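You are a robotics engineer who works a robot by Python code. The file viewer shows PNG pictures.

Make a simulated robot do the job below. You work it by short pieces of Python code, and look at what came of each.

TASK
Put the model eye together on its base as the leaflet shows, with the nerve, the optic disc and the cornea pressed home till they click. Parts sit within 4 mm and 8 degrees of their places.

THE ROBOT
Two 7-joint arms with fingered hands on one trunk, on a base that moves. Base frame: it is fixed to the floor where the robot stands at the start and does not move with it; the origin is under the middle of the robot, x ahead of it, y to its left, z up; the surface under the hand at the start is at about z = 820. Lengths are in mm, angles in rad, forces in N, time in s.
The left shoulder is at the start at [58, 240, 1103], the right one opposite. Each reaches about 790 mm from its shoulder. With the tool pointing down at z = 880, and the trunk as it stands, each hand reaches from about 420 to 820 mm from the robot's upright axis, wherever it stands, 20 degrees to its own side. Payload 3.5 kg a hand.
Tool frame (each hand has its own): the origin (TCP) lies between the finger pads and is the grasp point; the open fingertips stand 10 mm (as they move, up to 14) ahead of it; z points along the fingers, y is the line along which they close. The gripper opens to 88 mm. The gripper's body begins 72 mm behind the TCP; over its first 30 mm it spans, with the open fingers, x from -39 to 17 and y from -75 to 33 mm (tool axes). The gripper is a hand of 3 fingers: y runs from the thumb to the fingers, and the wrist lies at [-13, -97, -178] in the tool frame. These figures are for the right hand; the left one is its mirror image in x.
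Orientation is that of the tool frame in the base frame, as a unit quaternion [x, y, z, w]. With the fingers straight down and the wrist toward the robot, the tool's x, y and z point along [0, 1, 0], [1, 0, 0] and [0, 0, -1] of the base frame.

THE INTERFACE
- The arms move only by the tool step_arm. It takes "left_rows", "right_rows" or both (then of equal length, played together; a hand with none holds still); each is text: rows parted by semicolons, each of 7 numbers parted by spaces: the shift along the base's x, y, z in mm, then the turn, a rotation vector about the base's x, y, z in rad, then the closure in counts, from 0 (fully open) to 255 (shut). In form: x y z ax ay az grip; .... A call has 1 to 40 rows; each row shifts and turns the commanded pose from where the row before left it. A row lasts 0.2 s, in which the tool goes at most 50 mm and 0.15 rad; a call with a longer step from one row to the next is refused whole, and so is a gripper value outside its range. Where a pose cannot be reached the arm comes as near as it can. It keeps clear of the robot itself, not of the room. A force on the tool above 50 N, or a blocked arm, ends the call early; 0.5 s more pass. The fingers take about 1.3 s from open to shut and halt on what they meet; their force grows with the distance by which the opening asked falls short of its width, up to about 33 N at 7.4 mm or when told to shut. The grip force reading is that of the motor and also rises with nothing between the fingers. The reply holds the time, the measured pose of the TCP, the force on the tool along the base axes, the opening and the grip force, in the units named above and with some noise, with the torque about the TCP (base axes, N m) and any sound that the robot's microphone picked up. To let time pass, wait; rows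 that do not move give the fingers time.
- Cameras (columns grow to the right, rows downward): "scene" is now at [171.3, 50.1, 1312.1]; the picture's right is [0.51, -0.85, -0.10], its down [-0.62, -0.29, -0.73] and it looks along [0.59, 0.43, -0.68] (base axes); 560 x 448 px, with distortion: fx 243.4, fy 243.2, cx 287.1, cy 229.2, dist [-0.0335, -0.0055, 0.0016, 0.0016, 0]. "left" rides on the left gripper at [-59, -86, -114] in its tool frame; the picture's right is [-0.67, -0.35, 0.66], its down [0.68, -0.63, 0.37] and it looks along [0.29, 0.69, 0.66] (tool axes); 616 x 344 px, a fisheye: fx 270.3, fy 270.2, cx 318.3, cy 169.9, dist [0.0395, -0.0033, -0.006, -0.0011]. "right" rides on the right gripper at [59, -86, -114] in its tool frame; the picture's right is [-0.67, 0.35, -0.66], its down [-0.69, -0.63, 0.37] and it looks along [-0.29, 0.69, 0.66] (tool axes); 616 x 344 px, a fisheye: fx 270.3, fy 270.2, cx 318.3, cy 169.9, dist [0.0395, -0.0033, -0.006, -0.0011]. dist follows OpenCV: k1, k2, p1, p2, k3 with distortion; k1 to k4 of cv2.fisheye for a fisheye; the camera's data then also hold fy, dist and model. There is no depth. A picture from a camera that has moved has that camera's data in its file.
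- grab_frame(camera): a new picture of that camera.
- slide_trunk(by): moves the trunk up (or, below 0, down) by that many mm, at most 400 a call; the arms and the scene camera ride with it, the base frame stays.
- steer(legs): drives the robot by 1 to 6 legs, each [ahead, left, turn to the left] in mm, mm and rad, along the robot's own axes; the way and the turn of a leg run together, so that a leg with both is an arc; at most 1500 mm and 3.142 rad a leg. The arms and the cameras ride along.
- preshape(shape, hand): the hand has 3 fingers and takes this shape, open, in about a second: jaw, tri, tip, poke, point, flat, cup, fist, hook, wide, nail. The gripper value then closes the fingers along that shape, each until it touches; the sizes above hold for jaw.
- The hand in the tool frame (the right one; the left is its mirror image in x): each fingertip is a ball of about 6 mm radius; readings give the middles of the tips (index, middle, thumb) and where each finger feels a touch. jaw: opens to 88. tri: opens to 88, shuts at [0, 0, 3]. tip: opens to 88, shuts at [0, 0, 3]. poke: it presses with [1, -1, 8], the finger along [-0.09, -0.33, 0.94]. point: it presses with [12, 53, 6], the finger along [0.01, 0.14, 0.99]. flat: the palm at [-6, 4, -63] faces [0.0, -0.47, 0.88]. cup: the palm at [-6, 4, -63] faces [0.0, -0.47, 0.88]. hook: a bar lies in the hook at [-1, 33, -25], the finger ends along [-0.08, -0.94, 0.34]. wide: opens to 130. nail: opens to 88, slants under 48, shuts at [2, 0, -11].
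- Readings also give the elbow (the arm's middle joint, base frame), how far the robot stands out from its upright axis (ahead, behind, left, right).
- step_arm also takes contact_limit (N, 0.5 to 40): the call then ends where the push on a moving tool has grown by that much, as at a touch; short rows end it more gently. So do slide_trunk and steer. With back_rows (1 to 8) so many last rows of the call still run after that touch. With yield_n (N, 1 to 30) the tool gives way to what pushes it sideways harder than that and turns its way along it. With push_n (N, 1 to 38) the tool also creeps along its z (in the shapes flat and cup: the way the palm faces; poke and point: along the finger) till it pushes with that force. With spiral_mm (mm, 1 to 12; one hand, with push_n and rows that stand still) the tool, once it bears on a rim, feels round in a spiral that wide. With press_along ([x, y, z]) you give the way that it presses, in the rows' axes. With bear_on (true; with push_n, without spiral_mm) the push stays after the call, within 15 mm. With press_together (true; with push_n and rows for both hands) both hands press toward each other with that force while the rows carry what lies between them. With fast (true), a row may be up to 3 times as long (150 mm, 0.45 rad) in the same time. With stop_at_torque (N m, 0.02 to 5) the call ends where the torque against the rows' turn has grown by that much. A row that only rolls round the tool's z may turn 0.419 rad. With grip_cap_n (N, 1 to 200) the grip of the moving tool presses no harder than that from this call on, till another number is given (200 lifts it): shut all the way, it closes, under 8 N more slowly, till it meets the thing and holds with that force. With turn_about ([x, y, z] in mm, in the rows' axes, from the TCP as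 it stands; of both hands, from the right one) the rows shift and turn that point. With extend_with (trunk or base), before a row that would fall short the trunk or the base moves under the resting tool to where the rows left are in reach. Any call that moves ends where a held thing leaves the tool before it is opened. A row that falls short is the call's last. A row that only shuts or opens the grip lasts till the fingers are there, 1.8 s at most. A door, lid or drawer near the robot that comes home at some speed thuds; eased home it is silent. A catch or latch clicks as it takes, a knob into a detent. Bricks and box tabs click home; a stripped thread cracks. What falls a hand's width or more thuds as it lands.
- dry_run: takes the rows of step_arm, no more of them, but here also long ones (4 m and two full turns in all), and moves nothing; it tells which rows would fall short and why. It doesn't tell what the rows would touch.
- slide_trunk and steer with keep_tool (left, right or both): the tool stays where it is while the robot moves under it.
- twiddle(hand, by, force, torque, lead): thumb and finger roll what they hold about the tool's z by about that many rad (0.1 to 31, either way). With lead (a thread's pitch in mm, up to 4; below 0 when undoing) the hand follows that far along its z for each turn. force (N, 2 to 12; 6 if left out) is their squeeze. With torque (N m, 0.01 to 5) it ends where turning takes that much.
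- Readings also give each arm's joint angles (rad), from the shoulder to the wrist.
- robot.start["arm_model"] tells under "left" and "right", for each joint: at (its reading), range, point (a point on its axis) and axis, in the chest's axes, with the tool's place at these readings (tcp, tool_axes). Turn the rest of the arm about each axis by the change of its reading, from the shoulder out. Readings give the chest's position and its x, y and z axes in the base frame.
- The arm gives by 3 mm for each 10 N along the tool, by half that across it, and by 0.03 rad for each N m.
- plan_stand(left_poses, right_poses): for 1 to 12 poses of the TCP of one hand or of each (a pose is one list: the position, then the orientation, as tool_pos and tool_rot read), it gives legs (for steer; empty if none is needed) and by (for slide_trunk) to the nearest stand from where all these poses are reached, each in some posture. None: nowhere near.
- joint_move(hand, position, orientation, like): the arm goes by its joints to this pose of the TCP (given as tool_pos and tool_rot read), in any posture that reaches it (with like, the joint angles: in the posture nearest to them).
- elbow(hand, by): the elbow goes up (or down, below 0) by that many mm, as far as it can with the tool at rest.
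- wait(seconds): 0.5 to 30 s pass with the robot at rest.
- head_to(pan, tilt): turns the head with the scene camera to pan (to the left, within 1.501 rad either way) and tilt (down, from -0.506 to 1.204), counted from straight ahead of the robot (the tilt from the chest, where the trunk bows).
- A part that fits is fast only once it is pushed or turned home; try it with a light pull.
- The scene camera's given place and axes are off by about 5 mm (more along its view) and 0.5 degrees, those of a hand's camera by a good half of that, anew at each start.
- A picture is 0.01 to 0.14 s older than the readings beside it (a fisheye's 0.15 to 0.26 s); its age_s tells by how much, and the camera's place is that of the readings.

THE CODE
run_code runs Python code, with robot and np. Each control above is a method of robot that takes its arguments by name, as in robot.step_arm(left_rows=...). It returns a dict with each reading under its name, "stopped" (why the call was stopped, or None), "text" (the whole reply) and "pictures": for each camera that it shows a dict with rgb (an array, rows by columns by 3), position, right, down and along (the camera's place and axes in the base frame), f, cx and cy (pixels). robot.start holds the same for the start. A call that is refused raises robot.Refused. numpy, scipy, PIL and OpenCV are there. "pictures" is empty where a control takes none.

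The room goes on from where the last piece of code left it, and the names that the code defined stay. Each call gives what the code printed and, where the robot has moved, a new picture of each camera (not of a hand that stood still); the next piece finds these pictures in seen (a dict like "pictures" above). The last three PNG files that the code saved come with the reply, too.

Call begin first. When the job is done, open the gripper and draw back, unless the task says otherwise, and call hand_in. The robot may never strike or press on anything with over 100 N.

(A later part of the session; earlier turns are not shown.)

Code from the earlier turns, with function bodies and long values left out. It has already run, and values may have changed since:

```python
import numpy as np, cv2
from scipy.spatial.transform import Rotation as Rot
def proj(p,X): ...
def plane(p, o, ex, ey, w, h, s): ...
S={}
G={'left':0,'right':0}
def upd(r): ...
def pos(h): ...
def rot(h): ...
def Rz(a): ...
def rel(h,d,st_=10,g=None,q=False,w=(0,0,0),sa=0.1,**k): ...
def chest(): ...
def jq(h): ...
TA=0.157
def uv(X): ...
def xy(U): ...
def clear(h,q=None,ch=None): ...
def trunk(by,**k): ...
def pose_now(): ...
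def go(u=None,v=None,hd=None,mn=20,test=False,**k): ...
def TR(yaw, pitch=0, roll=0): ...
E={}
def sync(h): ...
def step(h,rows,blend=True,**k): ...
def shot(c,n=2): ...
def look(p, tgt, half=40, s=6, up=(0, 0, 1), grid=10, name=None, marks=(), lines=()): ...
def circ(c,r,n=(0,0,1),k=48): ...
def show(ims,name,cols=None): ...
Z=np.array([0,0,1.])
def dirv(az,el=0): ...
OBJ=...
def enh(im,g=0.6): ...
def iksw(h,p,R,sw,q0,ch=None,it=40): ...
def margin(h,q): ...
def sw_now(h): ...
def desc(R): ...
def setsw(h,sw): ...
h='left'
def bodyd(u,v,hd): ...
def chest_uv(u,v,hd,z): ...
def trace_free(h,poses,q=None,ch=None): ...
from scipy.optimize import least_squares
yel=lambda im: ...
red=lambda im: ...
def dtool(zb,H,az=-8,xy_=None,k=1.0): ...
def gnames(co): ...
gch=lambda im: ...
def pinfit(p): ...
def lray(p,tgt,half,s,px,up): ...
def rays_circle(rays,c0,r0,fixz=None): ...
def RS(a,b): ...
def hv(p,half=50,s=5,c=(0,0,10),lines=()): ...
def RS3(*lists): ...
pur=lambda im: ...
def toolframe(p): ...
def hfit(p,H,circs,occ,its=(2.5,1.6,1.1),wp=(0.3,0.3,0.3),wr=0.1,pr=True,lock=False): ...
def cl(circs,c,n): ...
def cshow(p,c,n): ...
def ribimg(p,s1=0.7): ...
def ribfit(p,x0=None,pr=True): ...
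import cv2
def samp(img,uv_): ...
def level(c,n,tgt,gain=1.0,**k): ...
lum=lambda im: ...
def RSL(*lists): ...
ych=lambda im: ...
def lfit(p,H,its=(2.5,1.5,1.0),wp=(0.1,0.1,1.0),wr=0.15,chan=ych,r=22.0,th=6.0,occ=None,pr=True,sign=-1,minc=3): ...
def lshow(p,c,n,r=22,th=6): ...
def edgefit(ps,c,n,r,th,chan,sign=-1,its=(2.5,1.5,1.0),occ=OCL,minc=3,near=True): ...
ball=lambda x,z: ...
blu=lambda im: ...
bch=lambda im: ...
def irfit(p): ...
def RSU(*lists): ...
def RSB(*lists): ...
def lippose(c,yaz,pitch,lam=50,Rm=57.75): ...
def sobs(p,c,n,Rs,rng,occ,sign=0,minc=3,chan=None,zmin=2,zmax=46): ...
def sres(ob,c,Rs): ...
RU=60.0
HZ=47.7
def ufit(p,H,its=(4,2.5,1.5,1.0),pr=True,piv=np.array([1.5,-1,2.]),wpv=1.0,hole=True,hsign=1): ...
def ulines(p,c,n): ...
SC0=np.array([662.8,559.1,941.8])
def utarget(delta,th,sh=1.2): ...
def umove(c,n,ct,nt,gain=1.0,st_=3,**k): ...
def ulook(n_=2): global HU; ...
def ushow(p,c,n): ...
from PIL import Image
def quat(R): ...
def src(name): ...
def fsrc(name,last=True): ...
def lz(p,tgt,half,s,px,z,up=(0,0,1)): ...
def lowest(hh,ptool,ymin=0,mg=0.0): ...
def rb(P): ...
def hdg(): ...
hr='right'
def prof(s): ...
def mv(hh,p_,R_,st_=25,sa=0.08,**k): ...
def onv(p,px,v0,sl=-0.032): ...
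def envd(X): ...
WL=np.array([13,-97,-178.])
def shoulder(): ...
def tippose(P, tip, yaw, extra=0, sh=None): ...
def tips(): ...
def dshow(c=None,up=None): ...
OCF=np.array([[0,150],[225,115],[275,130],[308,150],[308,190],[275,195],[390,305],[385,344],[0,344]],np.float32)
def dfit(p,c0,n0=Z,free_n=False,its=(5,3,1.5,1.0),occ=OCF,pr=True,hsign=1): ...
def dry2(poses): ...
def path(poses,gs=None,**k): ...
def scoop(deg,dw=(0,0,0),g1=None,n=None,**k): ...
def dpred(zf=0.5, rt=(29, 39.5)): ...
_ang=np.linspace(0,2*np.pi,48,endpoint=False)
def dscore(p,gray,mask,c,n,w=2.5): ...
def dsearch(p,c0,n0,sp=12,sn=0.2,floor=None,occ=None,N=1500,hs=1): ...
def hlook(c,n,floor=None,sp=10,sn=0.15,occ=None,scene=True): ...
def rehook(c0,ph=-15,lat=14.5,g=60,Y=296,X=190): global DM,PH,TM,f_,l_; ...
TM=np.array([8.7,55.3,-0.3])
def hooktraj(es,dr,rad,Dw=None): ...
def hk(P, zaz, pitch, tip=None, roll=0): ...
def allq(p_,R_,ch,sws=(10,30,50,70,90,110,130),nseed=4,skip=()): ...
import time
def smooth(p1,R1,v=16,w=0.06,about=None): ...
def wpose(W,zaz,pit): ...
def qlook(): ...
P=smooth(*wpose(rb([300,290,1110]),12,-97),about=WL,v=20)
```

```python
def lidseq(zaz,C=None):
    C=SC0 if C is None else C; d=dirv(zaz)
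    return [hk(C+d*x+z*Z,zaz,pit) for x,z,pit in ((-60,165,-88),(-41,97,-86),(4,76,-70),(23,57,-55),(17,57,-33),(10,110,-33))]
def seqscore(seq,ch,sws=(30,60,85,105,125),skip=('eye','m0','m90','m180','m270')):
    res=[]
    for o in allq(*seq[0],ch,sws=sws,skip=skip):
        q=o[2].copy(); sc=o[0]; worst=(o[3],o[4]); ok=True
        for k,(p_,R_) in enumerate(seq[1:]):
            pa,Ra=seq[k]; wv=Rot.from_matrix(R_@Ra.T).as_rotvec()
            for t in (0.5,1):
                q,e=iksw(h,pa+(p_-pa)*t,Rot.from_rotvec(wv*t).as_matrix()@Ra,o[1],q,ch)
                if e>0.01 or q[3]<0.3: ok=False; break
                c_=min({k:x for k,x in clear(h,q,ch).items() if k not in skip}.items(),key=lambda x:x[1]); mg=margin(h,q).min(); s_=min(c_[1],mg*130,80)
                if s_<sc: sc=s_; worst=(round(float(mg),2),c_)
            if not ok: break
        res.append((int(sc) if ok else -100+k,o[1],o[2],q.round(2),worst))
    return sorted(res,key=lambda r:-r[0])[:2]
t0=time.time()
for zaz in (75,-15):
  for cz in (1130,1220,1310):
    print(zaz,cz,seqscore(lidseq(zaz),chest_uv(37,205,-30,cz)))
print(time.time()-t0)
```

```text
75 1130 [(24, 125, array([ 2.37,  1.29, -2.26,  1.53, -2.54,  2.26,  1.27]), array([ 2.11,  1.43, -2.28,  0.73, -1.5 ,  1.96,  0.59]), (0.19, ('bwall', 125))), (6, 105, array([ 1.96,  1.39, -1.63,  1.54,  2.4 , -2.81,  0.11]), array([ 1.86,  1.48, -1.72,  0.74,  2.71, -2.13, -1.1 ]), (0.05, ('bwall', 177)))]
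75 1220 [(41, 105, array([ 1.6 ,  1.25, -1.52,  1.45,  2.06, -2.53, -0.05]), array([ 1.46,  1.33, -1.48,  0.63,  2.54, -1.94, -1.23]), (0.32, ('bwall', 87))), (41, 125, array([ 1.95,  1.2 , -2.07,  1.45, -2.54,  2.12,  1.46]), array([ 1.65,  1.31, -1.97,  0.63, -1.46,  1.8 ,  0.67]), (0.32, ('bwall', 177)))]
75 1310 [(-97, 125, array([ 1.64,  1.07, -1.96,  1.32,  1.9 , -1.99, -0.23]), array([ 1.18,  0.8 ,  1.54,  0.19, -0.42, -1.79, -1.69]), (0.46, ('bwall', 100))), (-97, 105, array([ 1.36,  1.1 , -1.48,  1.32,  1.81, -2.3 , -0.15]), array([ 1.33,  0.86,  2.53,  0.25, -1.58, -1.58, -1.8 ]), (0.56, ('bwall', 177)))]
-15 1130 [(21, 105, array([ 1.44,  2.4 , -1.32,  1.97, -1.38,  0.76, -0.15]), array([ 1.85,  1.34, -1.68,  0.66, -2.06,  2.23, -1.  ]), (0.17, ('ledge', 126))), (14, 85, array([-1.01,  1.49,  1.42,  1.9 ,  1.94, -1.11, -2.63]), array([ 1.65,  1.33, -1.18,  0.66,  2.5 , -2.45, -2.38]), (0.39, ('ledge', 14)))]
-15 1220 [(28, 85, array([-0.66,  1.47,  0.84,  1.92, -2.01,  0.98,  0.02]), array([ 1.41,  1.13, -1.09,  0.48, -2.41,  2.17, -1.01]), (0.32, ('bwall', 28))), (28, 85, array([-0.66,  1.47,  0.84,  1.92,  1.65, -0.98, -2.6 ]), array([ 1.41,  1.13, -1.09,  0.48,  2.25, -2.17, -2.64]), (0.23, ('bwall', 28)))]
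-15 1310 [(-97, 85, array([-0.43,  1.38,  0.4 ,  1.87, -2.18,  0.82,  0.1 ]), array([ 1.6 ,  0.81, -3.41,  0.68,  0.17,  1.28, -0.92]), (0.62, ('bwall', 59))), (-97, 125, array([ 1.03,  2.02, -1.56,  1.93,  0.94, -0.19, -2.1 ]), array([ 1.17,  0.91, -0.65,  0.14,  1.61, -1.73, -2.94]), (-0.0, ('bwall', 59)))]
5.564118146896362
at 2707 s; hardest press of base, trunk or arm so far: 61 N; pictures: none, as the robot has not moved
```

```python
t0=time.time()
def umax(v,hd):
    u=150
    while min(bodyd(u,v,hd).values())<22: u-=5
    return u
for hd in (-45,-25,0):
  for v in (200,300):
    u=umax(v,hd)
    for cz in (1210,1270):
        r=seqscore(lidseq(75),chest_uv(u,v,hd,cz),sws=(95,110,125))
        print(hd,u,v,cz,r[:2])
print(time.time()-t0)
```

```text
-45 35 200 1210 [(33, 110, array([ 1.79,  1.73, -1.83,  1.73,  2.08, -2.43, -0.04]), array([ 0.89,  1.82, -1.05,  0.93,  2.6 , -1.88, -1.23]), (0.26, ('bwall', 87))), (-9, 110, array([ 1.79,  1.73, -1.83,  1.73, -2.93,  2.43,  1.23]), array([ 0.89,  1.82, -1.05,  0.92, -1.74,  1.88,  0.71]), (-0.07, ('bwall', 177)))]
-45 35 200 1270 [(46, 110, array([ 1.32,  1.62, -1.49,  1.66,  1.95, -2.35, -0.04]), array([ 0.73,  1.69, -0.98,  0.88,  2.5 , -1.75, -1.28]), (0.36, ('bwall', 87))), (37, 125, array([ 1.89,  1.55, -2.24,  1.65, -2.57,  2.03,  1.64]), array([ 1.25,  1.71, -1.74,  0.88, -1.42,  1.6 ,  0.78]), (0.29, ('bwall', 177)))]
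-45 40 300 1210 [(23, 110, array([ 1.73,  1.45, -1.7 ,  1.59,  2.36, -2.68,  0.27]), array([ 1.47,  1.77, -1.59,  1.14,  2.55, -1.78, -1.  ]), (0.18, ('bwall', 177))), (8, 125, array([ 2.08,  1.38, -2.22,  1.58,  2.24, -2.28,  0.02]), array([ 2.15,  1.69, -2.5 ,  1.12,  2.69, -1.6 , -1.17]), (0.07, ('bwall', 87)))]
-45 40 300 1270 [(44, 110, array([ 1.48,  1.35, -1.6 ,  1.51,  2.16, -2.52,  0.18]), array([ 1.07,  1.64, -1.28,  1.08,  2.45, -1.67, -1.05]), (0.34, ('bwall', 177))), (40, 125, array([ 1.78,  1.3 , -2.06,  1.5 , -2.55,  2.19,  1.62]), array([ 1.57,  1.63, -2.01,  1.08, -1.4 ,  1.5 ,  1.08]), (0.31, ('bwall', 177)))]
-25 40 200 1210 [(42, 125, array([ 1.96,  1.09, -2.02,  1.38, -2.54,  2.13,  1.41]), array([ 1.66,  1.13, -1.95,  0.45, -1.5 ,  1.9 ,  0.56]), (0.32, ('bwall', 177))), (28, 110, array([ 1.74,  1.13, -1.65,  1.38,  2.05, -2.41, -0.14]), array([ 1.58,  1.15, -1.63,  0.45,  2.65, -1.97, -1.29]), (0.22, ('bwall', 87)))]
-25 40 200 1270 [(-97, 125, array([ 1.75,  0.99, -1.96,  1.27,  1.96, -2.03, -0.29]), array([ 1.2 ,  0.79,  0.53,  0.23,  0.64, -1.97, -1.51]), (0.39, ('bwall', 100))), (-97, 110, array([ 1.56,  1.02, -1.62,  1.28,  1.89, -2.27, -0.21]), array([ 1.28,  0.88, -0.04,  0.14,  1.11, -1.84, -1.53]), (0.51, ('bwall', 100)))]
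-25 40 300 1210 [(37, 125, array([ 1.91,  0.8 , -1.93,  1.11, -2.58,  2.27,  1.31]), array([ 1.74,  1.04, -1.97,  0.61, -1.46,  1.81,  0.84]), (0.29, ('bwall', 177))), (32, 110, array([ 1.76,  0.83, -1.62,  1.11,  2.17, -2.54, -0.04]), array([ 1.65,  1.06, -1.65,  0.61,  2.62, -1.91, -1.08]), (0.25, ('bwall', 87)))]
-25 40 300 1270 [(-97, 125, array([ 1.73,  0.69, -1.91,  0.97,  2.08, -2.14, -0.26]), array([ 1.4 ,  0.78, -1.76,  0.2 ,  2.7 , -1.72, -1.38]), (0.39, ('bwall', 100))), (-97, 110, array([ 1.61,  0.71, -1.62,  0.97,  1.97, -2.35, -0.17]), array([ 1.31,  0.75,  5.75,  0.17, -4.7 , -1.86, -1.31]), (0.52, ('bwall', 177)))]
0 70 200 1210 [(-98, 110, array([ 1.83,  0.4 , -1.58,  0.8 ,  1.85, -2.21, -0.52]), array([ 1.67,  0.34, -1.57,  0.2 ,  1.95, -1.72, -1.24]), (0.49, ('bwall', 137))), (-98, 125, array([ 1.93,  0.38, -1.84,  0.8 ,  2.  , -2.05, -0.57]), array([ 1.7 ,  0.33, -1.81,  0.2 ,  2.19, -1.69, -1.26]), (0.49, ('bwall', 137)))]
0 70 200 1270 [(-99, 95, array([ 1.61,  0.24, -1.36,  0.57,  1.49, -2.1 , -0.66]), array([ 1.54,  0.14, -1.37,  0.14,  1.41, -1.66, -1.05]), (0.36, ('bwall', 169))), (-99, 110, array([ 1.68,  0.25, -1.61,  0.58,  1.7 , -2.01, -0.66]), array([ 1.55,  0.16, -1.6 ,  0.2 ,  1.64, -1.66, -1.04]), (0.36, ('bwall', 169)))]
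0 75 300 1210 []
0 75 300 1270 []
8.047693490982056
at 2707 s; hardest press of base, trunk or arm so far: 61 N; pictures: none, as the robot has not moved
```

```python
go(hd=-45); sync(h); qlook()
trunk(1272-S['chest position'][2]); sync(h); qlook(); print(jq(h),sw_now(h))
CT0=np.array([480,470,822.7]); STAND=(38,250,-45)
def tonow(p_,R_,st=STAND):
    # pose as it must be now to be (p_,R_) after driving to stand st
    Ra=Rz(st[2]+np.degrees(TA)); Rn=Rz(hdg()); return rb(Ra.T@(p_-xy([st[0],st[1],0]))),Rn@Ra.T@R_
tp=tonow(*hk(CT0-dirv(75)*45+190*Z,75,-92)); print(uv(tp[0]),desc(tp[1]),desc(rot(h)),uv(pos(h)))
print(allq(*tp,chest(),sws=(70,90,110,125)))
print(seqscore(lidseq(75,CT0),chest_uv(*STAND,1272),sws=(95,110,125),skip=('table',)))
```

```text
way [-528.12   95.75  -45.  ] {}
at [-528.41   98.43  -44.4 ]
[0.08, 0.15, -0.77] y az -31 z az -30 el 7 tip [ 37.26 -28.51 980.36] ('ledge', 261)
trunk None [-553.4, 23.5, 1271.7] [0.0273, -0.0191, 0.9994] [-345.0, 110.0]
[0.05, 0.16, -0.76] y az -31 z az -30 el 7 tip [ 37.26 -28.51 891.46] ('ledge', 247)
[ 0.24  1.   -0.78  1.98  0.04 -1.07 -1.42] 76.8015605235913
[ -46.8   203.55 1067.98] y az 76 z az 76 el 2 y az -31 z az -30 el 7 [ 37.77 -16.61 947.6 ]
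[(49, 125, array([ 1.62,  1.2 , -2.08,  2.13,  2.29, -2.3 ,  0.87]), 0.38, ('table', 428)), (41, 125, array([ 1.63,  1.2 , -2.08,  2.13, -2.54,  2.3 ,  2.32]), 0.32, ('table', 428)), (0, 110, array([ 1.29,  1.27, -1.65,  2.14,  2.63, -2.87,  1.28]), -0.01, ('ledge', 397)), (-31, 110, array([ 1.29,  1.27, -1.66,  2.14, -3.11,  2.86,  1.83]), -0.24, ('ledge', 397))]
[(35, 125, array([ 1.6 ,  1.16, -2.07,  2.09,  2.2 , -2.17,  0.8 ]), array([-0.56,  1.84, -0.03,  1.96,  1.96, -1.  , -0.71]), (0.46, ('leaf', 35))), (35, 125, array([ 1.6 ,  1.16, -2.07,  2.09, -2.46,  2.17,  2.42]), array([-0.56,  1.84, -0.03,  1.96, -1.72,  1.  ,  1.9 ]), (0.36, ('leaf', 35)))]
at 2722 s; hardest press of base, trunk or arm so far: 61 N; pictures: scene, right, left
```

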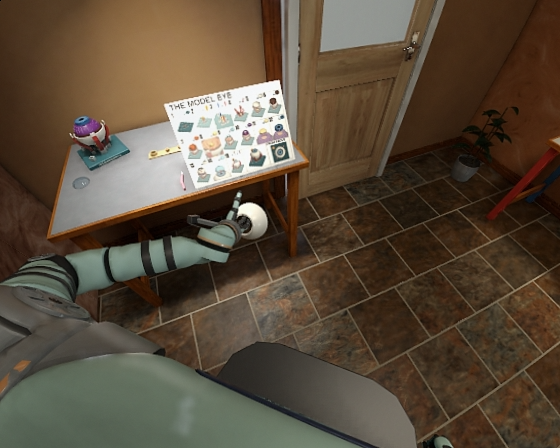

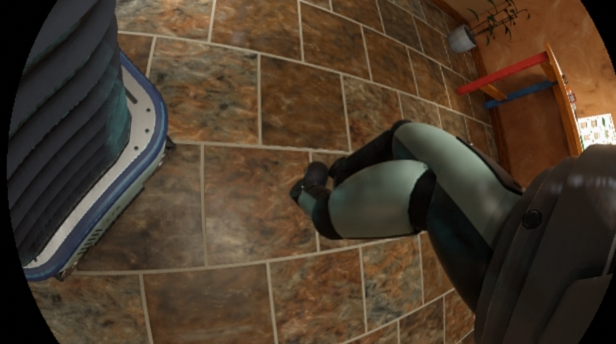

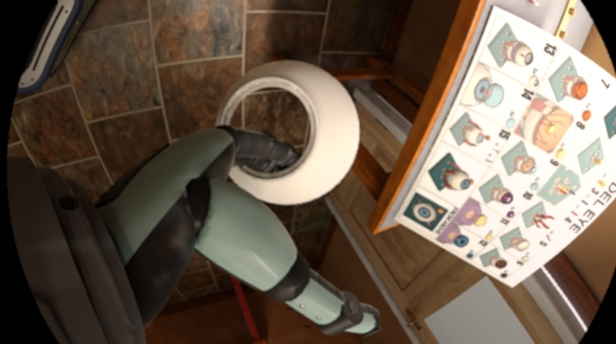

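```python
go(hd=-10); sync(h)
path(smooth(pos(h)+[0,0,70],E[h][1],v=18)); qlook(); print(jq(h))
go(u=-30,v=150); sync(h); upd(robot.head_to(pan=0.6,tilt=0.75)); qlook(); print(tips(),clear(h))
```

```text
way [-528.41   98.43  -10.  ] {'lledge': 70}
at [-527.38   94.72  -10.6 ]
left p=[ -44.5  313.5 1017.4] F=[ 0.6 -0.4 -0.6] T=[-0.03 -0.02 -0.02] open=98.4 ff=0.0
[ 0.29  1.12 -0.71  2.16  0.29 -1.22 -1.45]
[-0.1, -0.08, -0.84] y az 2 z az 3 el 7 tip [ 11.22 306.54 961.08] ('ledge', 68)
[ 0.29  1.12 -0.71  2.16  0.28 -1.22 -1.45]
way [-30.   150.   -10.71] {'lledge': 24}
at [-27.12 150.39 -10.66]
[-0.28, 0.39, -0.72] y az 3 z az 3 el 7 tip [513.   358.17 960.76] ('ledge', 25)
[[ 449.29  448.12  962.59]
 [ 450.68  433.97  960.76]
 [ 434.1   441.85 1071.9 ]] {'ledge': 25, 'lwall': 276, 'bwall': 467, 'door': 863, 'leaf': 228, 'easel': 322, 'table': 188, 'gland': 330, 'eye': 266, 'm270': 335, 'm0': 383, 'm90': 317, 'm180': 259, 'floor': 1008, 'tleg': 257, 'corb': 142}
at 2750 s; hardest press of base, trunk or arm so far: 61 N; pictures: scene, right, left
```

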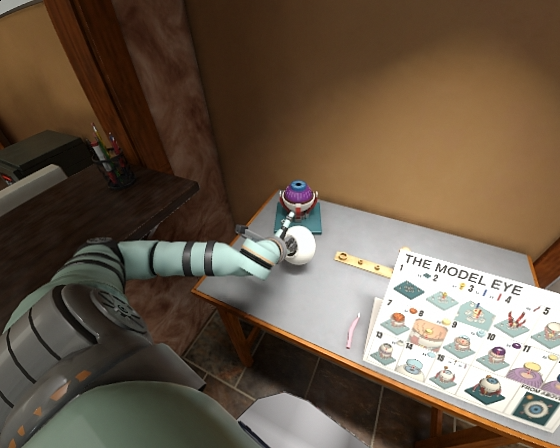

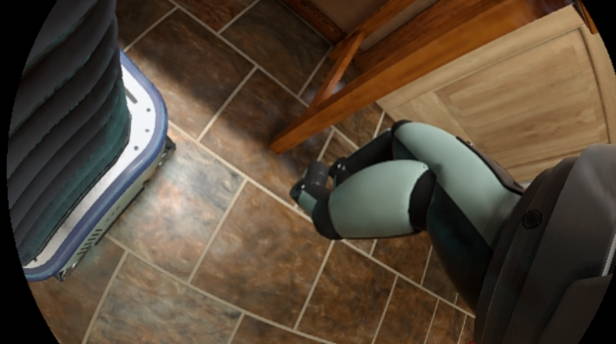

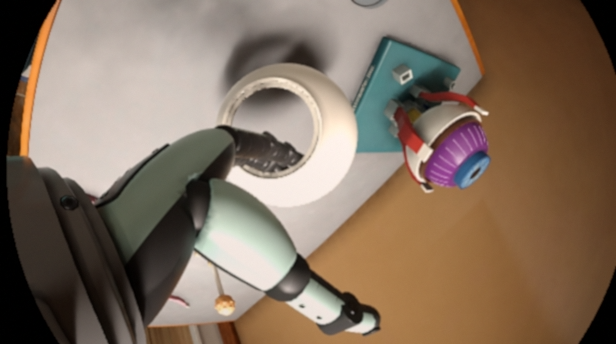

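```python
path(smooth(pos(h)+xy([0,65,0]),E[h][1],v=12)); go(v=90,mn=5); sync(h); setsw(h,60); sync(h); qlook()
def hpred(th=63,rt=(34,33)):
    f=np.cross(rot(h)[:,0],Z); f/=np.linalg.norm(f); a=np.radians(th); nn=Z*np.cos(a)+f*np.sin(a); e=-f*np.cos(a)+Z*np.sin(a); return tips()[:2].mean(0)-rt[0]*e-rt[1]*nn,nn
p7=shot('left',3); c,n=hpred(); c,n=dfit(p7,c,n,free_n=True,its=(5,3,2,1.2),hsign=0)
print('tilt',np.degrees(np.arccos(n[2])),'az',np.degrees(np.arctan2(-n[1],-n[0])))
s7=shot('scene',3)
show([look(p7,c+35*n,80,5,up=rot(h)[:,1],lines=ulines(p7,c,n)+[circ(c+50.6*n,35,n)],marks=tips()),enh(look(p7,c+35*n,80,5,up=rot(h)[:,1]))],'a.png')
show([look(s7,c+25*n,80,5,lines=[circ(c,60,n),circ(c+50.6*n,35,n)])],'b.png')
```

```text
left p=[ 432.1  507.1 1016.1] F=[-0.2  0.3 -0.7] T=[-0.05 -0.04 -0.02] open=99.6 ff=0.1
[ 0.17  1.31 -0.64  2.13  0.21 -0.97 -1.41]
way [-27.12  90.   -10.66] {'lledge': 48}
at [-29.02  88.53 -10.83]
elbow -110 None sw 61 [-0.08  0.88 -0.17  2.12  0.42 -1.   -2.06] ('ledge', 72)
[-0.07, 0.01, -0.65] y az 2 z az 3 el 7 tip [511.2  362.96 960.08] ('ledge', 72)
dome [462.41 449.16 915.81] uv [526.95 371.34 915.81] n [-0.87 -0.14  0.47] 38 13 med 0.10 0.31
tilt 62.20869221109188 az 8.911426564682152
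at 2761 s; hardest press of base, trunk or arm so far: 61 N; pictures: scene, right, left, a.png, b.png
```

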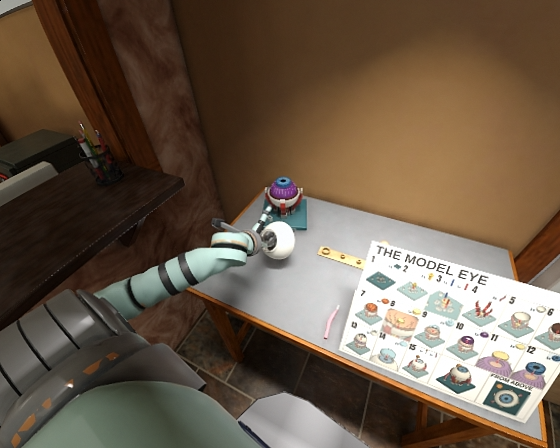

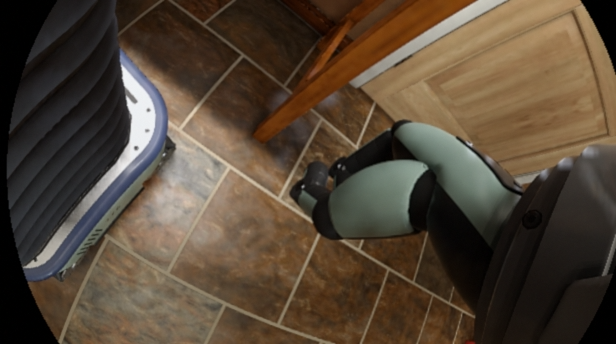

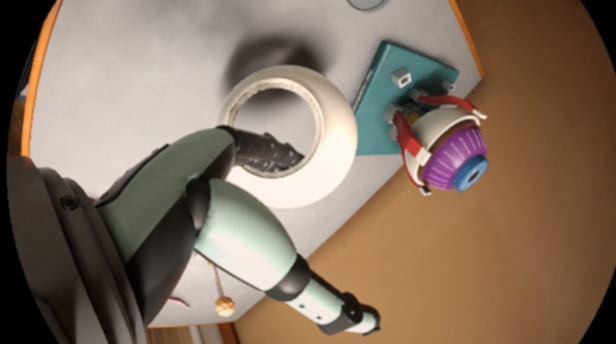

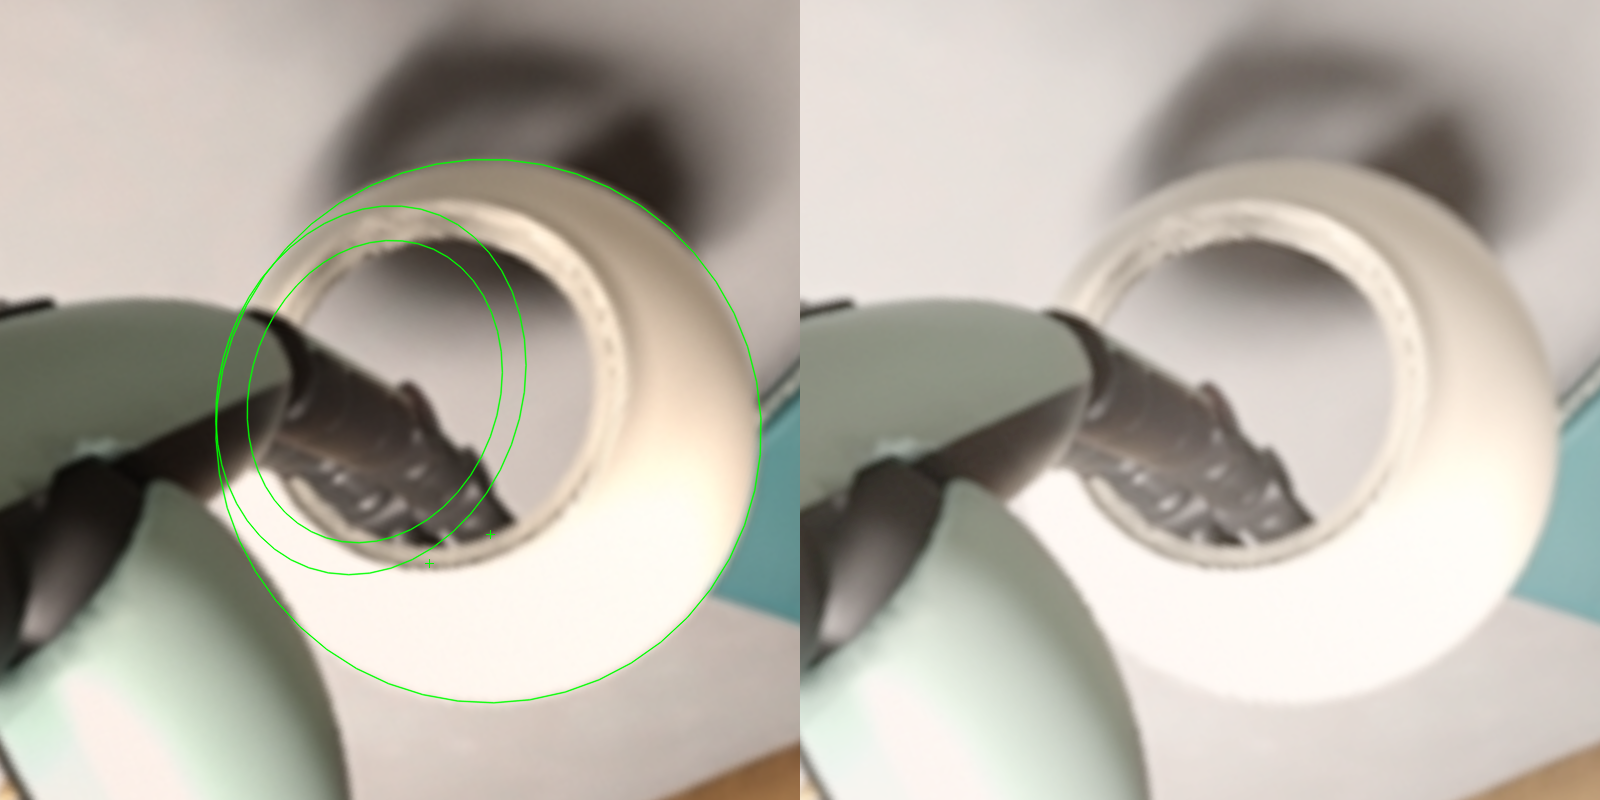

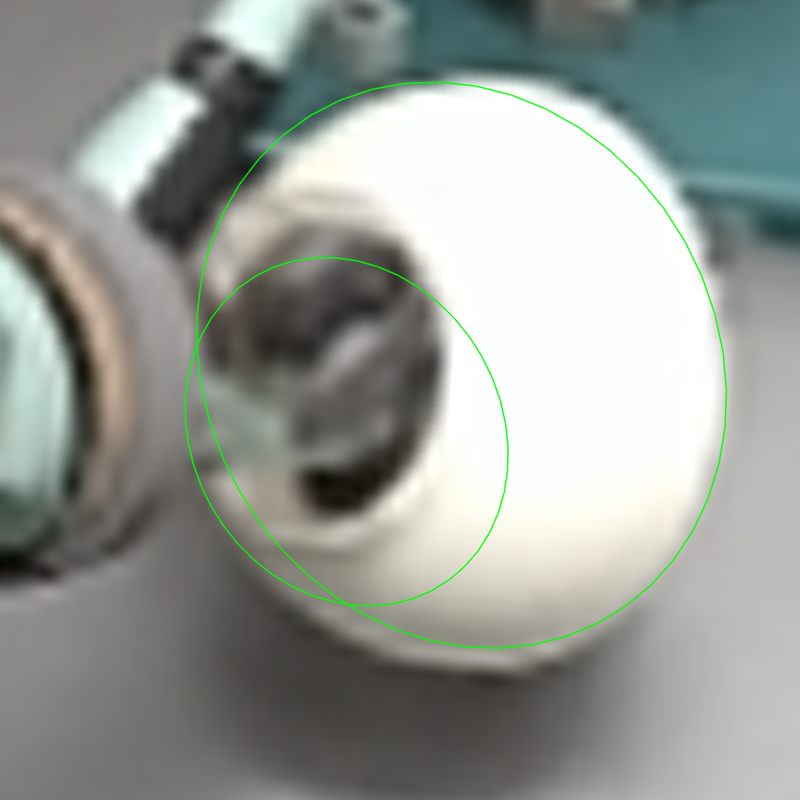

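```python
def csil(p,c,n,its=(5,3,1.5,1),occ=None):
    occ=OCF if occ is None else occ; c0=c.copy()
    for rng in its:
        o1=sobs(p,c,n,RU,rng,occ); c=least_squares(lambda x:np.r_[sres(o1,x,RU),0.02*(x-c0)],c,loss='cauchy',f_scale=0.3).x
    return c
def naxis(p,c,n0,span=0.55,occ=None):
    occ=OCF if occ is None else occ; img=cv2.GaussianBlur(p['rgb'].astype(np.float32),(0,0),0.6); mask=np.ones((344,616),np.uint8); cv2.fillPoly(mask,[occ.astype(np.int32)],0)
    e1=np.cross(n0,[1,0.1,0.05]); e1/=np.linalg.norm(e1); e2=np.cross(n0,e1); best=(-1,n0)
    def sc(n):
        a=np.cross(n,e2); a/=np.linalg.norm(a); b=np.cross(n,a); Ee=np.cos(_ang)[:,None]*a+np.sin(_ang)[:,None]*b
        U=proj(p,np.stack([c+HZ*n+(29.1+k)*Ee for k in (-4.0,-1.2,1.4)])); y=samp(img,U).reshape(3,-1,3); m=mask[np.clip(U[1,:,1].astype(int),0,343),np.clip(U[1,:,0].astype(int),0,615)]
        return np.sum((np.minimum(np.linalg.norm(y[2]-y[1],axis=1),45)-0.7*np.minimum(np.linalg.norm(y[1]-y[0],axis=1),45))*m)
    for a in np.arange(-span,span+.01,0.03):
        for b in np.arange(-span,span+.01,0.03):
            n=n0+a*e1+b*e2; n/=np.linalg.norm(n); s_=sc(n)
            if s_>best[0]: best=(s_,n)
    return best[1]
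def hingept(c,n):
    e=Z-n*n[2]; e/=max(np.linalg.norm(e),1e-6); return c-60*e
def l2(c,n,span=0.3,its=(5,3,1.5,1),scene=False,extra=(),nshot=2):
    p=shot('left',nshot); c=csil(p,c,n,its); n=naxis(p,c,n,span); c,n=dfit(p,c,n,free_n=True,its=(1.5,1.0),hsign=0)
    print('  tilt %.1f az %.1f'%(np.degrees(np.arccos(n[2])),np.degrees(np.arctan2(-n[1],-n[0]))),'hinge',hingept(c,n),'tips r,h',[(round(float(np.linalg.norm(np.cross(t-c,n))),1),round(float((t-c)@n),1)) for t in tips()[:2]],'F',S['left_mean force'],desc(rot(h)))
    l2.im=look(p,c+30*n,85,3.3,up=rot(h)[:,1],lines=ulines(p,c,n)+list(extra),marks=tips()[:2])
    return p,c,n
p7,c,n=l2(c,n,0.55); show([l2.im,look(s7,c+25*n,85,3.3,lines=[circ(c,60,n),circ(c+50.6*n,35,n)])],'a.png')
```

```text
dome [463.68 445.35 914.62] uv [527.61 367.37 914.62] n [-0.8   0.19  0.57] 60 44 med 0.24 0.12
  tilt 55.5 az -13.6 hinge [430.69 453.35 865.15] tips r,h [(27.8, 41.4), (31.6, 36.8)] F [0.13, -0.04, -0.75] y az 2 z az 3 el 7
at 2763 s; hardest press of base, trunk or arm so far: 61 N; pictures: scene, a.png
```

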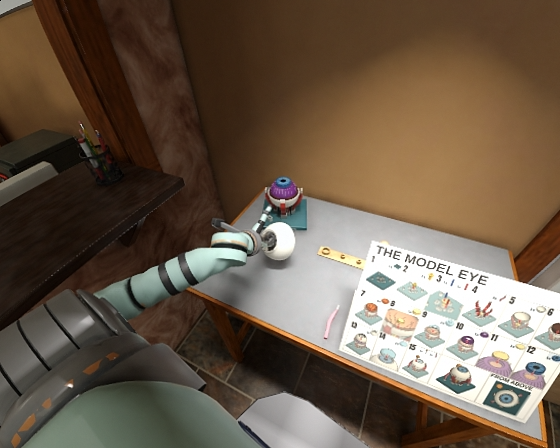

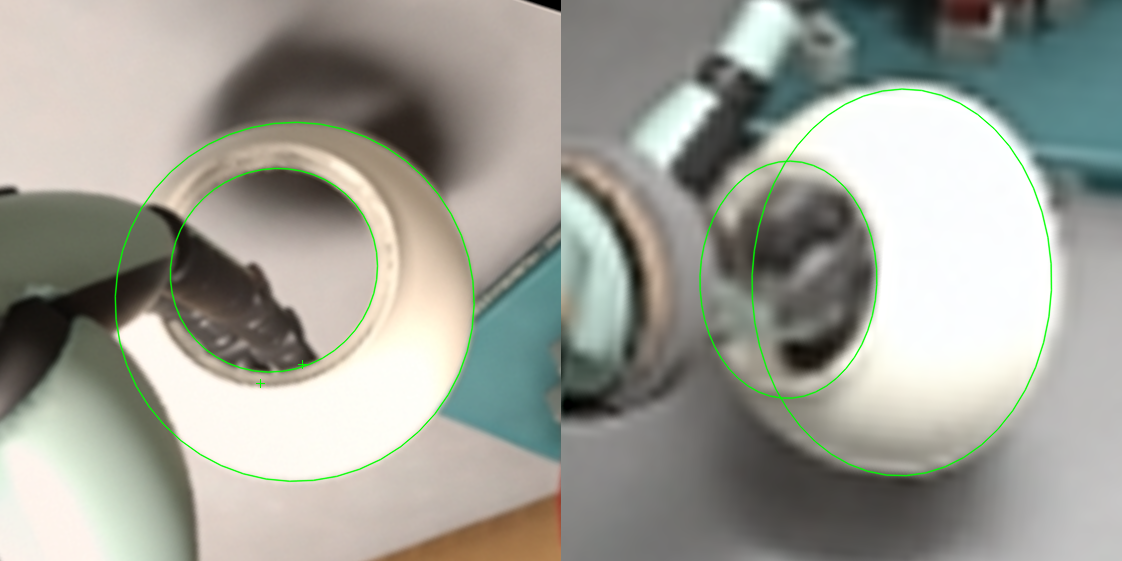

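```python
def pitch_now(R_=None):
    R_=E[h][1] if R_ is None else R_; f=np.cross(R_[:,0],Z); f/=np.linalg.norm(f); return np.degrees(np.arctan2(R_[:,2]@f,-R_[2,2]))
def tipmove(fn,dpit,n_):
    # fn(t): offset of the middle tip from where it is now; hand pitches by dpit (positive = fingers more downward)
    a,B=E[h]; T=a+B@TM; ax=B[:,0]*[1,1,0]; ax/=np.linalg.norm(ax); sp=np.minimum(1,np.minimum(np.arange(1,n_+1),np.arange(n_,0,-1))/3.0); P=[]
    for t in np.cumsum(sp)/sp.sum():
        R_=Rot.from_rotvec(-ax*np.radians(dpit*t)).as_matrix()@B; P.append((T+fn(t)-R_@TM,R_))
    return P
def lid(c,n,th1,pit1,Ht=None,**k):
    Hn=hingept(c,n); Ht=Hn if Ht is None else Ht; th=np.degrees(np.arccos(n[2])); ax=np.cross(n,Z); ax/=np.linalg.norm(ax); T=pos(h)+rot(h)@TM; dp=pit1-pitch_now()
    Q=lambda t:Rot.from_rotvec(ax*np.radians((th-th1)*t)).as_matrix()
    P=tipmove(lambda t:Hn+(Ht-Hn)*t+Q(t)@(T-Hn)-T,dp,int(max(abs(dp)/2.2,abs(th-th1)/2.2,3))+2); path(P,**k); return Ht+Q(1)@(c-Hn),Q(1)@n
print(pitch_now()); dz=hingept(c,n)[2]-822.7-0.5; path(smooth(E[h][0]-dz*Z,E[h][1],v=6)); ims=[]
p7,c,n=l2(c-dz*Z,n,0.15); ims.append(l2.im); H0=hingept(c,n)*[1,1,0]+822.7*Z
c,n=lid(c,n,30,-78,H0); p7,c,n=l2(c,n,0.2); ims.append(l2.im)
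c,n=lid(c,n,15,-66,H0); p7,c,n=l2(c,n,0.2); ims.append(l2.im)
show(ims,'a.png')
```

```text
-97.22168501628478
left p=[441.3 446.7 973.7] F=[-0.1 -0.5 -0.1] T=[0.03 0.   0.  ] open=98.3 ff=0.0
[-0.09  0.81 -0.21  2.02  0.29 -0.88 -2.1 ]
dome [462.36 446.37 873.53] uv [526.47 368.59 873.53] n [-0.78  0.18  0.6 ] 78 46 med 0.10 0.07
  tilt 53.4 az -13.3 hinge [427.54 454.62 825.37] tips r,h [(26.8, 40.5), (31.1, 35.2)] F [0.33, -0.13, -0.61] y az 3 z az 3 el 7
left p=[494.3 440.7 953.5] F=[-0.2  0.2 -1. ] T=[ 0.01 -0.03  0.01] open=97.5 ff=0.1
[ 0.24  0.89 -0.36  1.82  0.82 -1.23 -2.12]
dome [478.55 440.2  850.76] uv [541.49 359.96 850.76] n [-0.36  0.2   0.91] 49 50 med 0.42 0.16
  tilt 24.4 az -29.6 hinge [431.05 467.24 826.01] tips r,h [(21.2, 45.2), (28.2, 39.9)] F [-0.11, 0.24, -0.48] y az -176 z az 3 el -12
left p=[510.2 424.7 934.5] F=[-0.9  0.5 -0.8] T=[ 0.05 -0.04 -0.01] open=97.8 ff=0.1
[ 0.41  0.84 -0.43  1.67  1.06 -1.45 -2.12]
dome [478.85 424.93 835.71] uv [539.4  344.84 835.71] n [-0.19  0.2   0.96] 75 53 med 0.08 0.09
  tilt 16.1 az -46.7 hinge [439.32 466.88 819.04] tips r,h [(18.1, 46.6), (26.5, 41.5)] F [0.22, -0.08, -0.66] y az -177 z az 3 el -24
at 2772 s; hardest press of base, trunk or arm so far: 61 N; pictures: scene, left, a.png
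```

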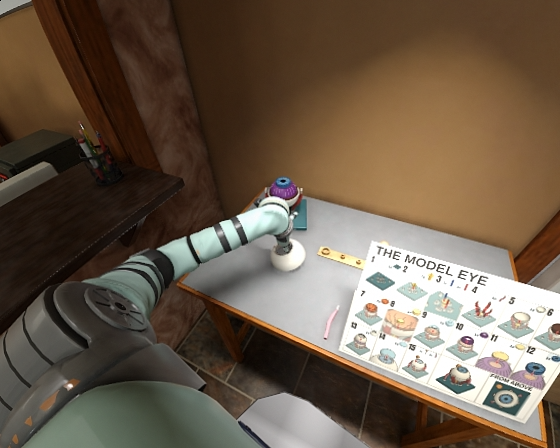

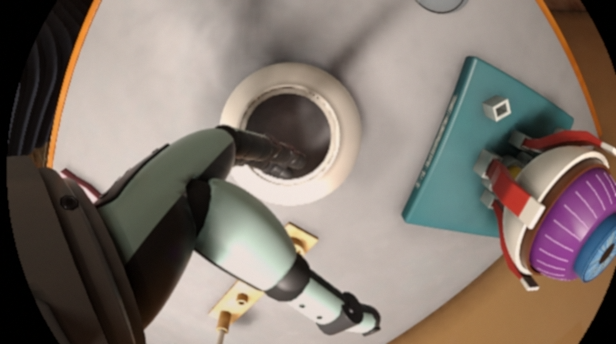

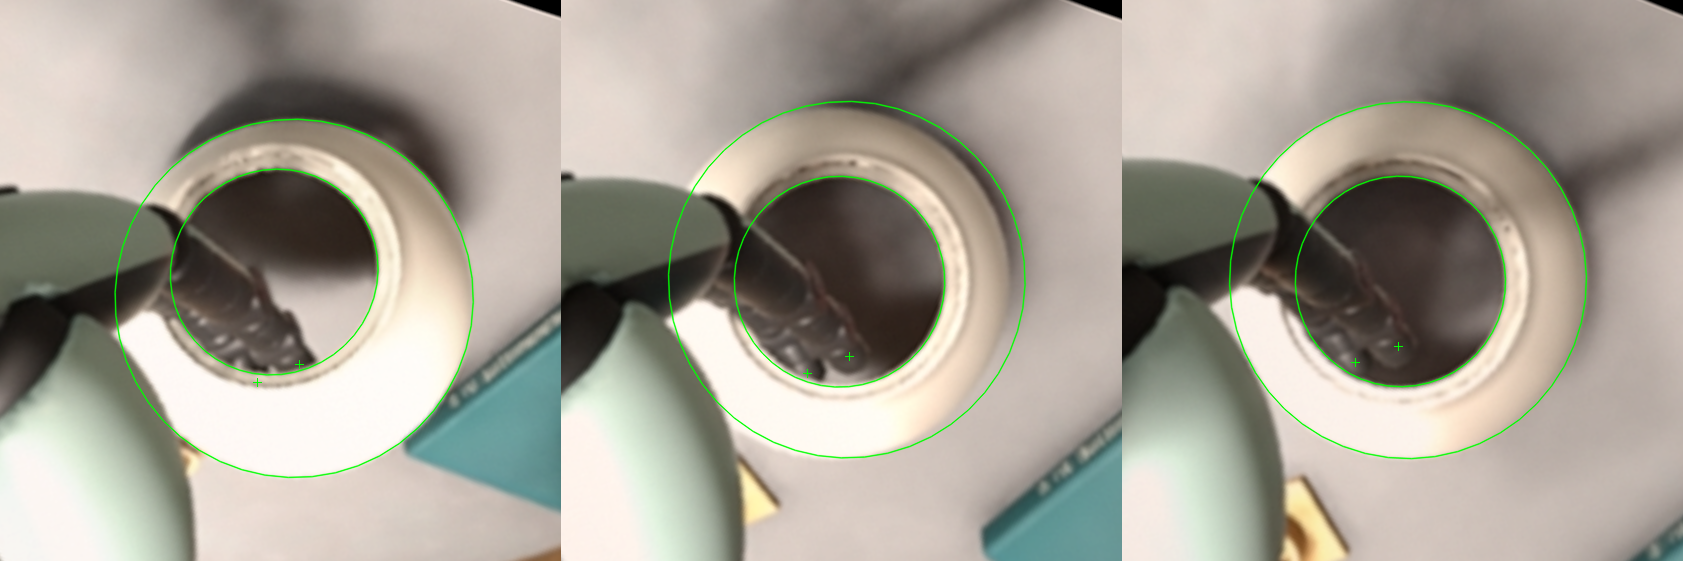

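```python
ims=[]; p7,c,n=l2(c,n,0.1,its=(2,1.2)); print('tip',tips()[1])
def flatc(c,n):
    Hn=hingept(c,n); d=(c-Hn)*[1,1,0]; return Hn+60*d/np.linalg.norm(d)
print('   lands at',flatc(c,n))
for k in range(4):
    d=-n*[1,1,0]; d/=np.linalg.norm(d)
    path(tipmove(lambda t:t*(-1.5*Z),8,6)); p7,c,n=l2(c-1*Z,n,0.3,its=(4,2,1.2)); ims.append(l2.im); print('   tip',tips()[1],'lands at',flatc(c,n))
    if n[2]>0.9993: break
show(ims,'a.png')
```

```text
dome [478.29 424.88 835.23] uv [538.84 344.87 835.23] n [-0.17  0.21  0.96] 72 53 med 0.08 0.10
  tilt 15.7 az -51.3 hinge [442.16 469.95 818.99] tips r,h [(17.7, 47.2), (26.5, 42.0)] F [0.13, -0.09, -0.64] y az -177 z az 3 el -24
tip [487.68 414.3  882.8 ]
   lands at [479.69 423.13 818.99]
left p=[517.7 422.7 929.2] F=[ 0.  -0.4 -0.2] T=[-0.01 -0.02  0.02] open=97.0 ff=0.1
[ 0.52  0.83 -0.46  1.55  1.22 -1.59 -2.13]
dome [475.62 424.02 821.68] uv [536.06 344.44 821.68] n [-0.01  0.02  1.  ] 46 49 med 0.15 0.09
  tilt 1.2 az -59.8 hinge [445.45 475.87 820.45] tips r,h [(12.4, 61.4), (19.1, 59.3)] F [0.16, 0.29, -0.3] y az -177 z az 3 el -32
   tip [489.61 412.78 881.34] lands at [475.62 424.01 820.45]
at 2775 s; hardest press of base, trunk or arm so far: 61 N; pictures: scene, left, a.png
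```

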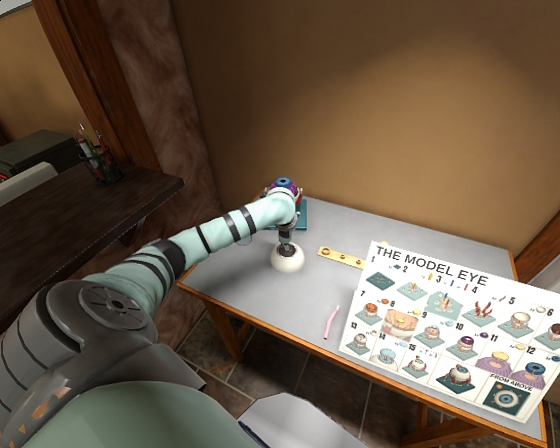

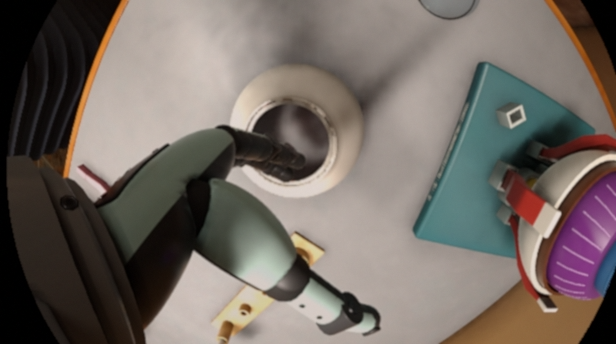

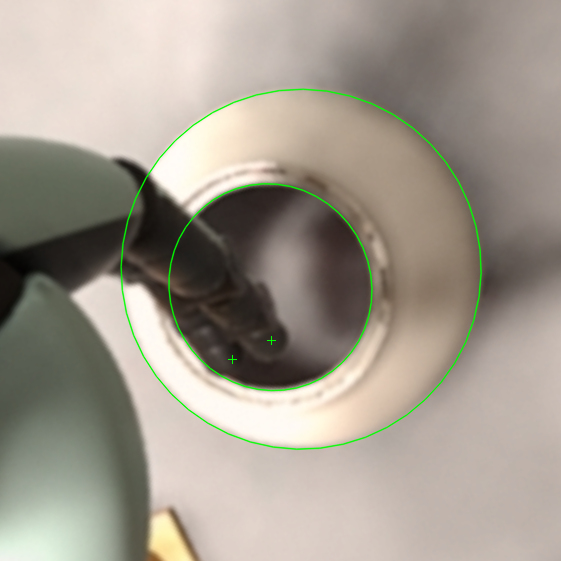

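```python
DC=c*[1,1,0]+822.7*Z; OBJ['dome']=(DC[:2].copy(),60,874)
rel(h,[0,0,40]); mv(h,[430,420,1080],TR(160,-50)); mv(h,[380,380,1130],TR(135,-55,0))
upd(robot.head_to(pan=0.65,tilt=0.65)); s=shot('scene',1); print(s['position'],rot(h).T@(pos(h)-s['position']))
def prof(s):
    T0,Rt=pos(h),rot(h)
    im=plane(s,T0+Rt@np.array([0,-80,-110.]),Rt[:,1],Rt[:,2],170,140,3.2).copy()
    for t in S['left_fingertips']: cv2.circle(im,(int((t[1]+80)*3.2),int((t[2]+110)*3.2)),17,(0,255,0),1)
    return im
ims=[]; hims=[]
for shp,gs in (('poke',(0,)),('point',(0,)),('tip',(0,100)),('nail',(0,)),('jaw',(0,))):
    upd(robot.preshape(shape=shp,hand=h)); G[h]=0
    for g in gs:
        step(h,[[0]*6+[g]]); s=shot('scene',2); im=prof(s); cv2.putText(im,'%s %d'%(shp,g),(5,20),0,0.7,(255,0,0),2); ims.append(im); hims.append(shot('left',1)['rgb']); print(shp,g,S['left_fingertips'])
Image.fromarray(np.vstack([np.hstack(ims[i:i+3]) for i in (0,3)])).save('a.png'); Image.fromarray(np.vstack([np.hstack(hims[i:i+3]) for i in (0,3)])).save('b.png')
```

```text
left p=[515.6 423.3 969.6] F=[0.  0.5 1.1] T=[-0.04  0.   -0.04] open=97.0 ff=0.0
left p=[ 431.1  420.2 1081.1] F=[-0.6  0.2  0.4] T=[-0.04 -0.02 -0.01] open=97.0 ff=0.1
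[ 0.56  1.24 -0.34  1.95  1.98 -1.98 -2.16]
left p=[ 379.9  380.4 1131.7] F=[-0.5  0.   0. ] T=[ 0.03 -0.01 -0.04] open=97.0 ff=0.1
[ 0.42  1.31 -0.08  2.13  2.18 -1.97 -2.52]
[  39.3  135.  1490.6] [-415.54  256.99  258.63]
poke 0 [[-2.7, -0.5, 3.4], [8.5, -3.2, -39.3], [-5.3, -2.1, -34.4]]
point 0 [[-11.3, 53.0, 0.7], [7.8, -6.3, -48.5], [-15.7, 25.8, -23.0]]
tip 0 [[-1.7, 48.4, 1.1], [7.1, -3.0, -39.2], [0.1, -49.7, 0.6]]
tip 100 [[0.0, 32.9, 2.8], [6.7, -3.2, -39.4], [-0.3, -34.3, 3.0]]
nail 0 [[-0.7, 48.1, 2.0], [6.7, -3.2, -39.4], [0.2, -50.0, 1.5]]
jaw 0 [[-4.8, 45.9, 2.9], [9.6, 49.8, 2.1], [0.2, -50.0, 1.5]]
at 2797 s; hardest press of base, trunk or arm so far: 61 N; pictures: scene, left, a.png, b.png
```

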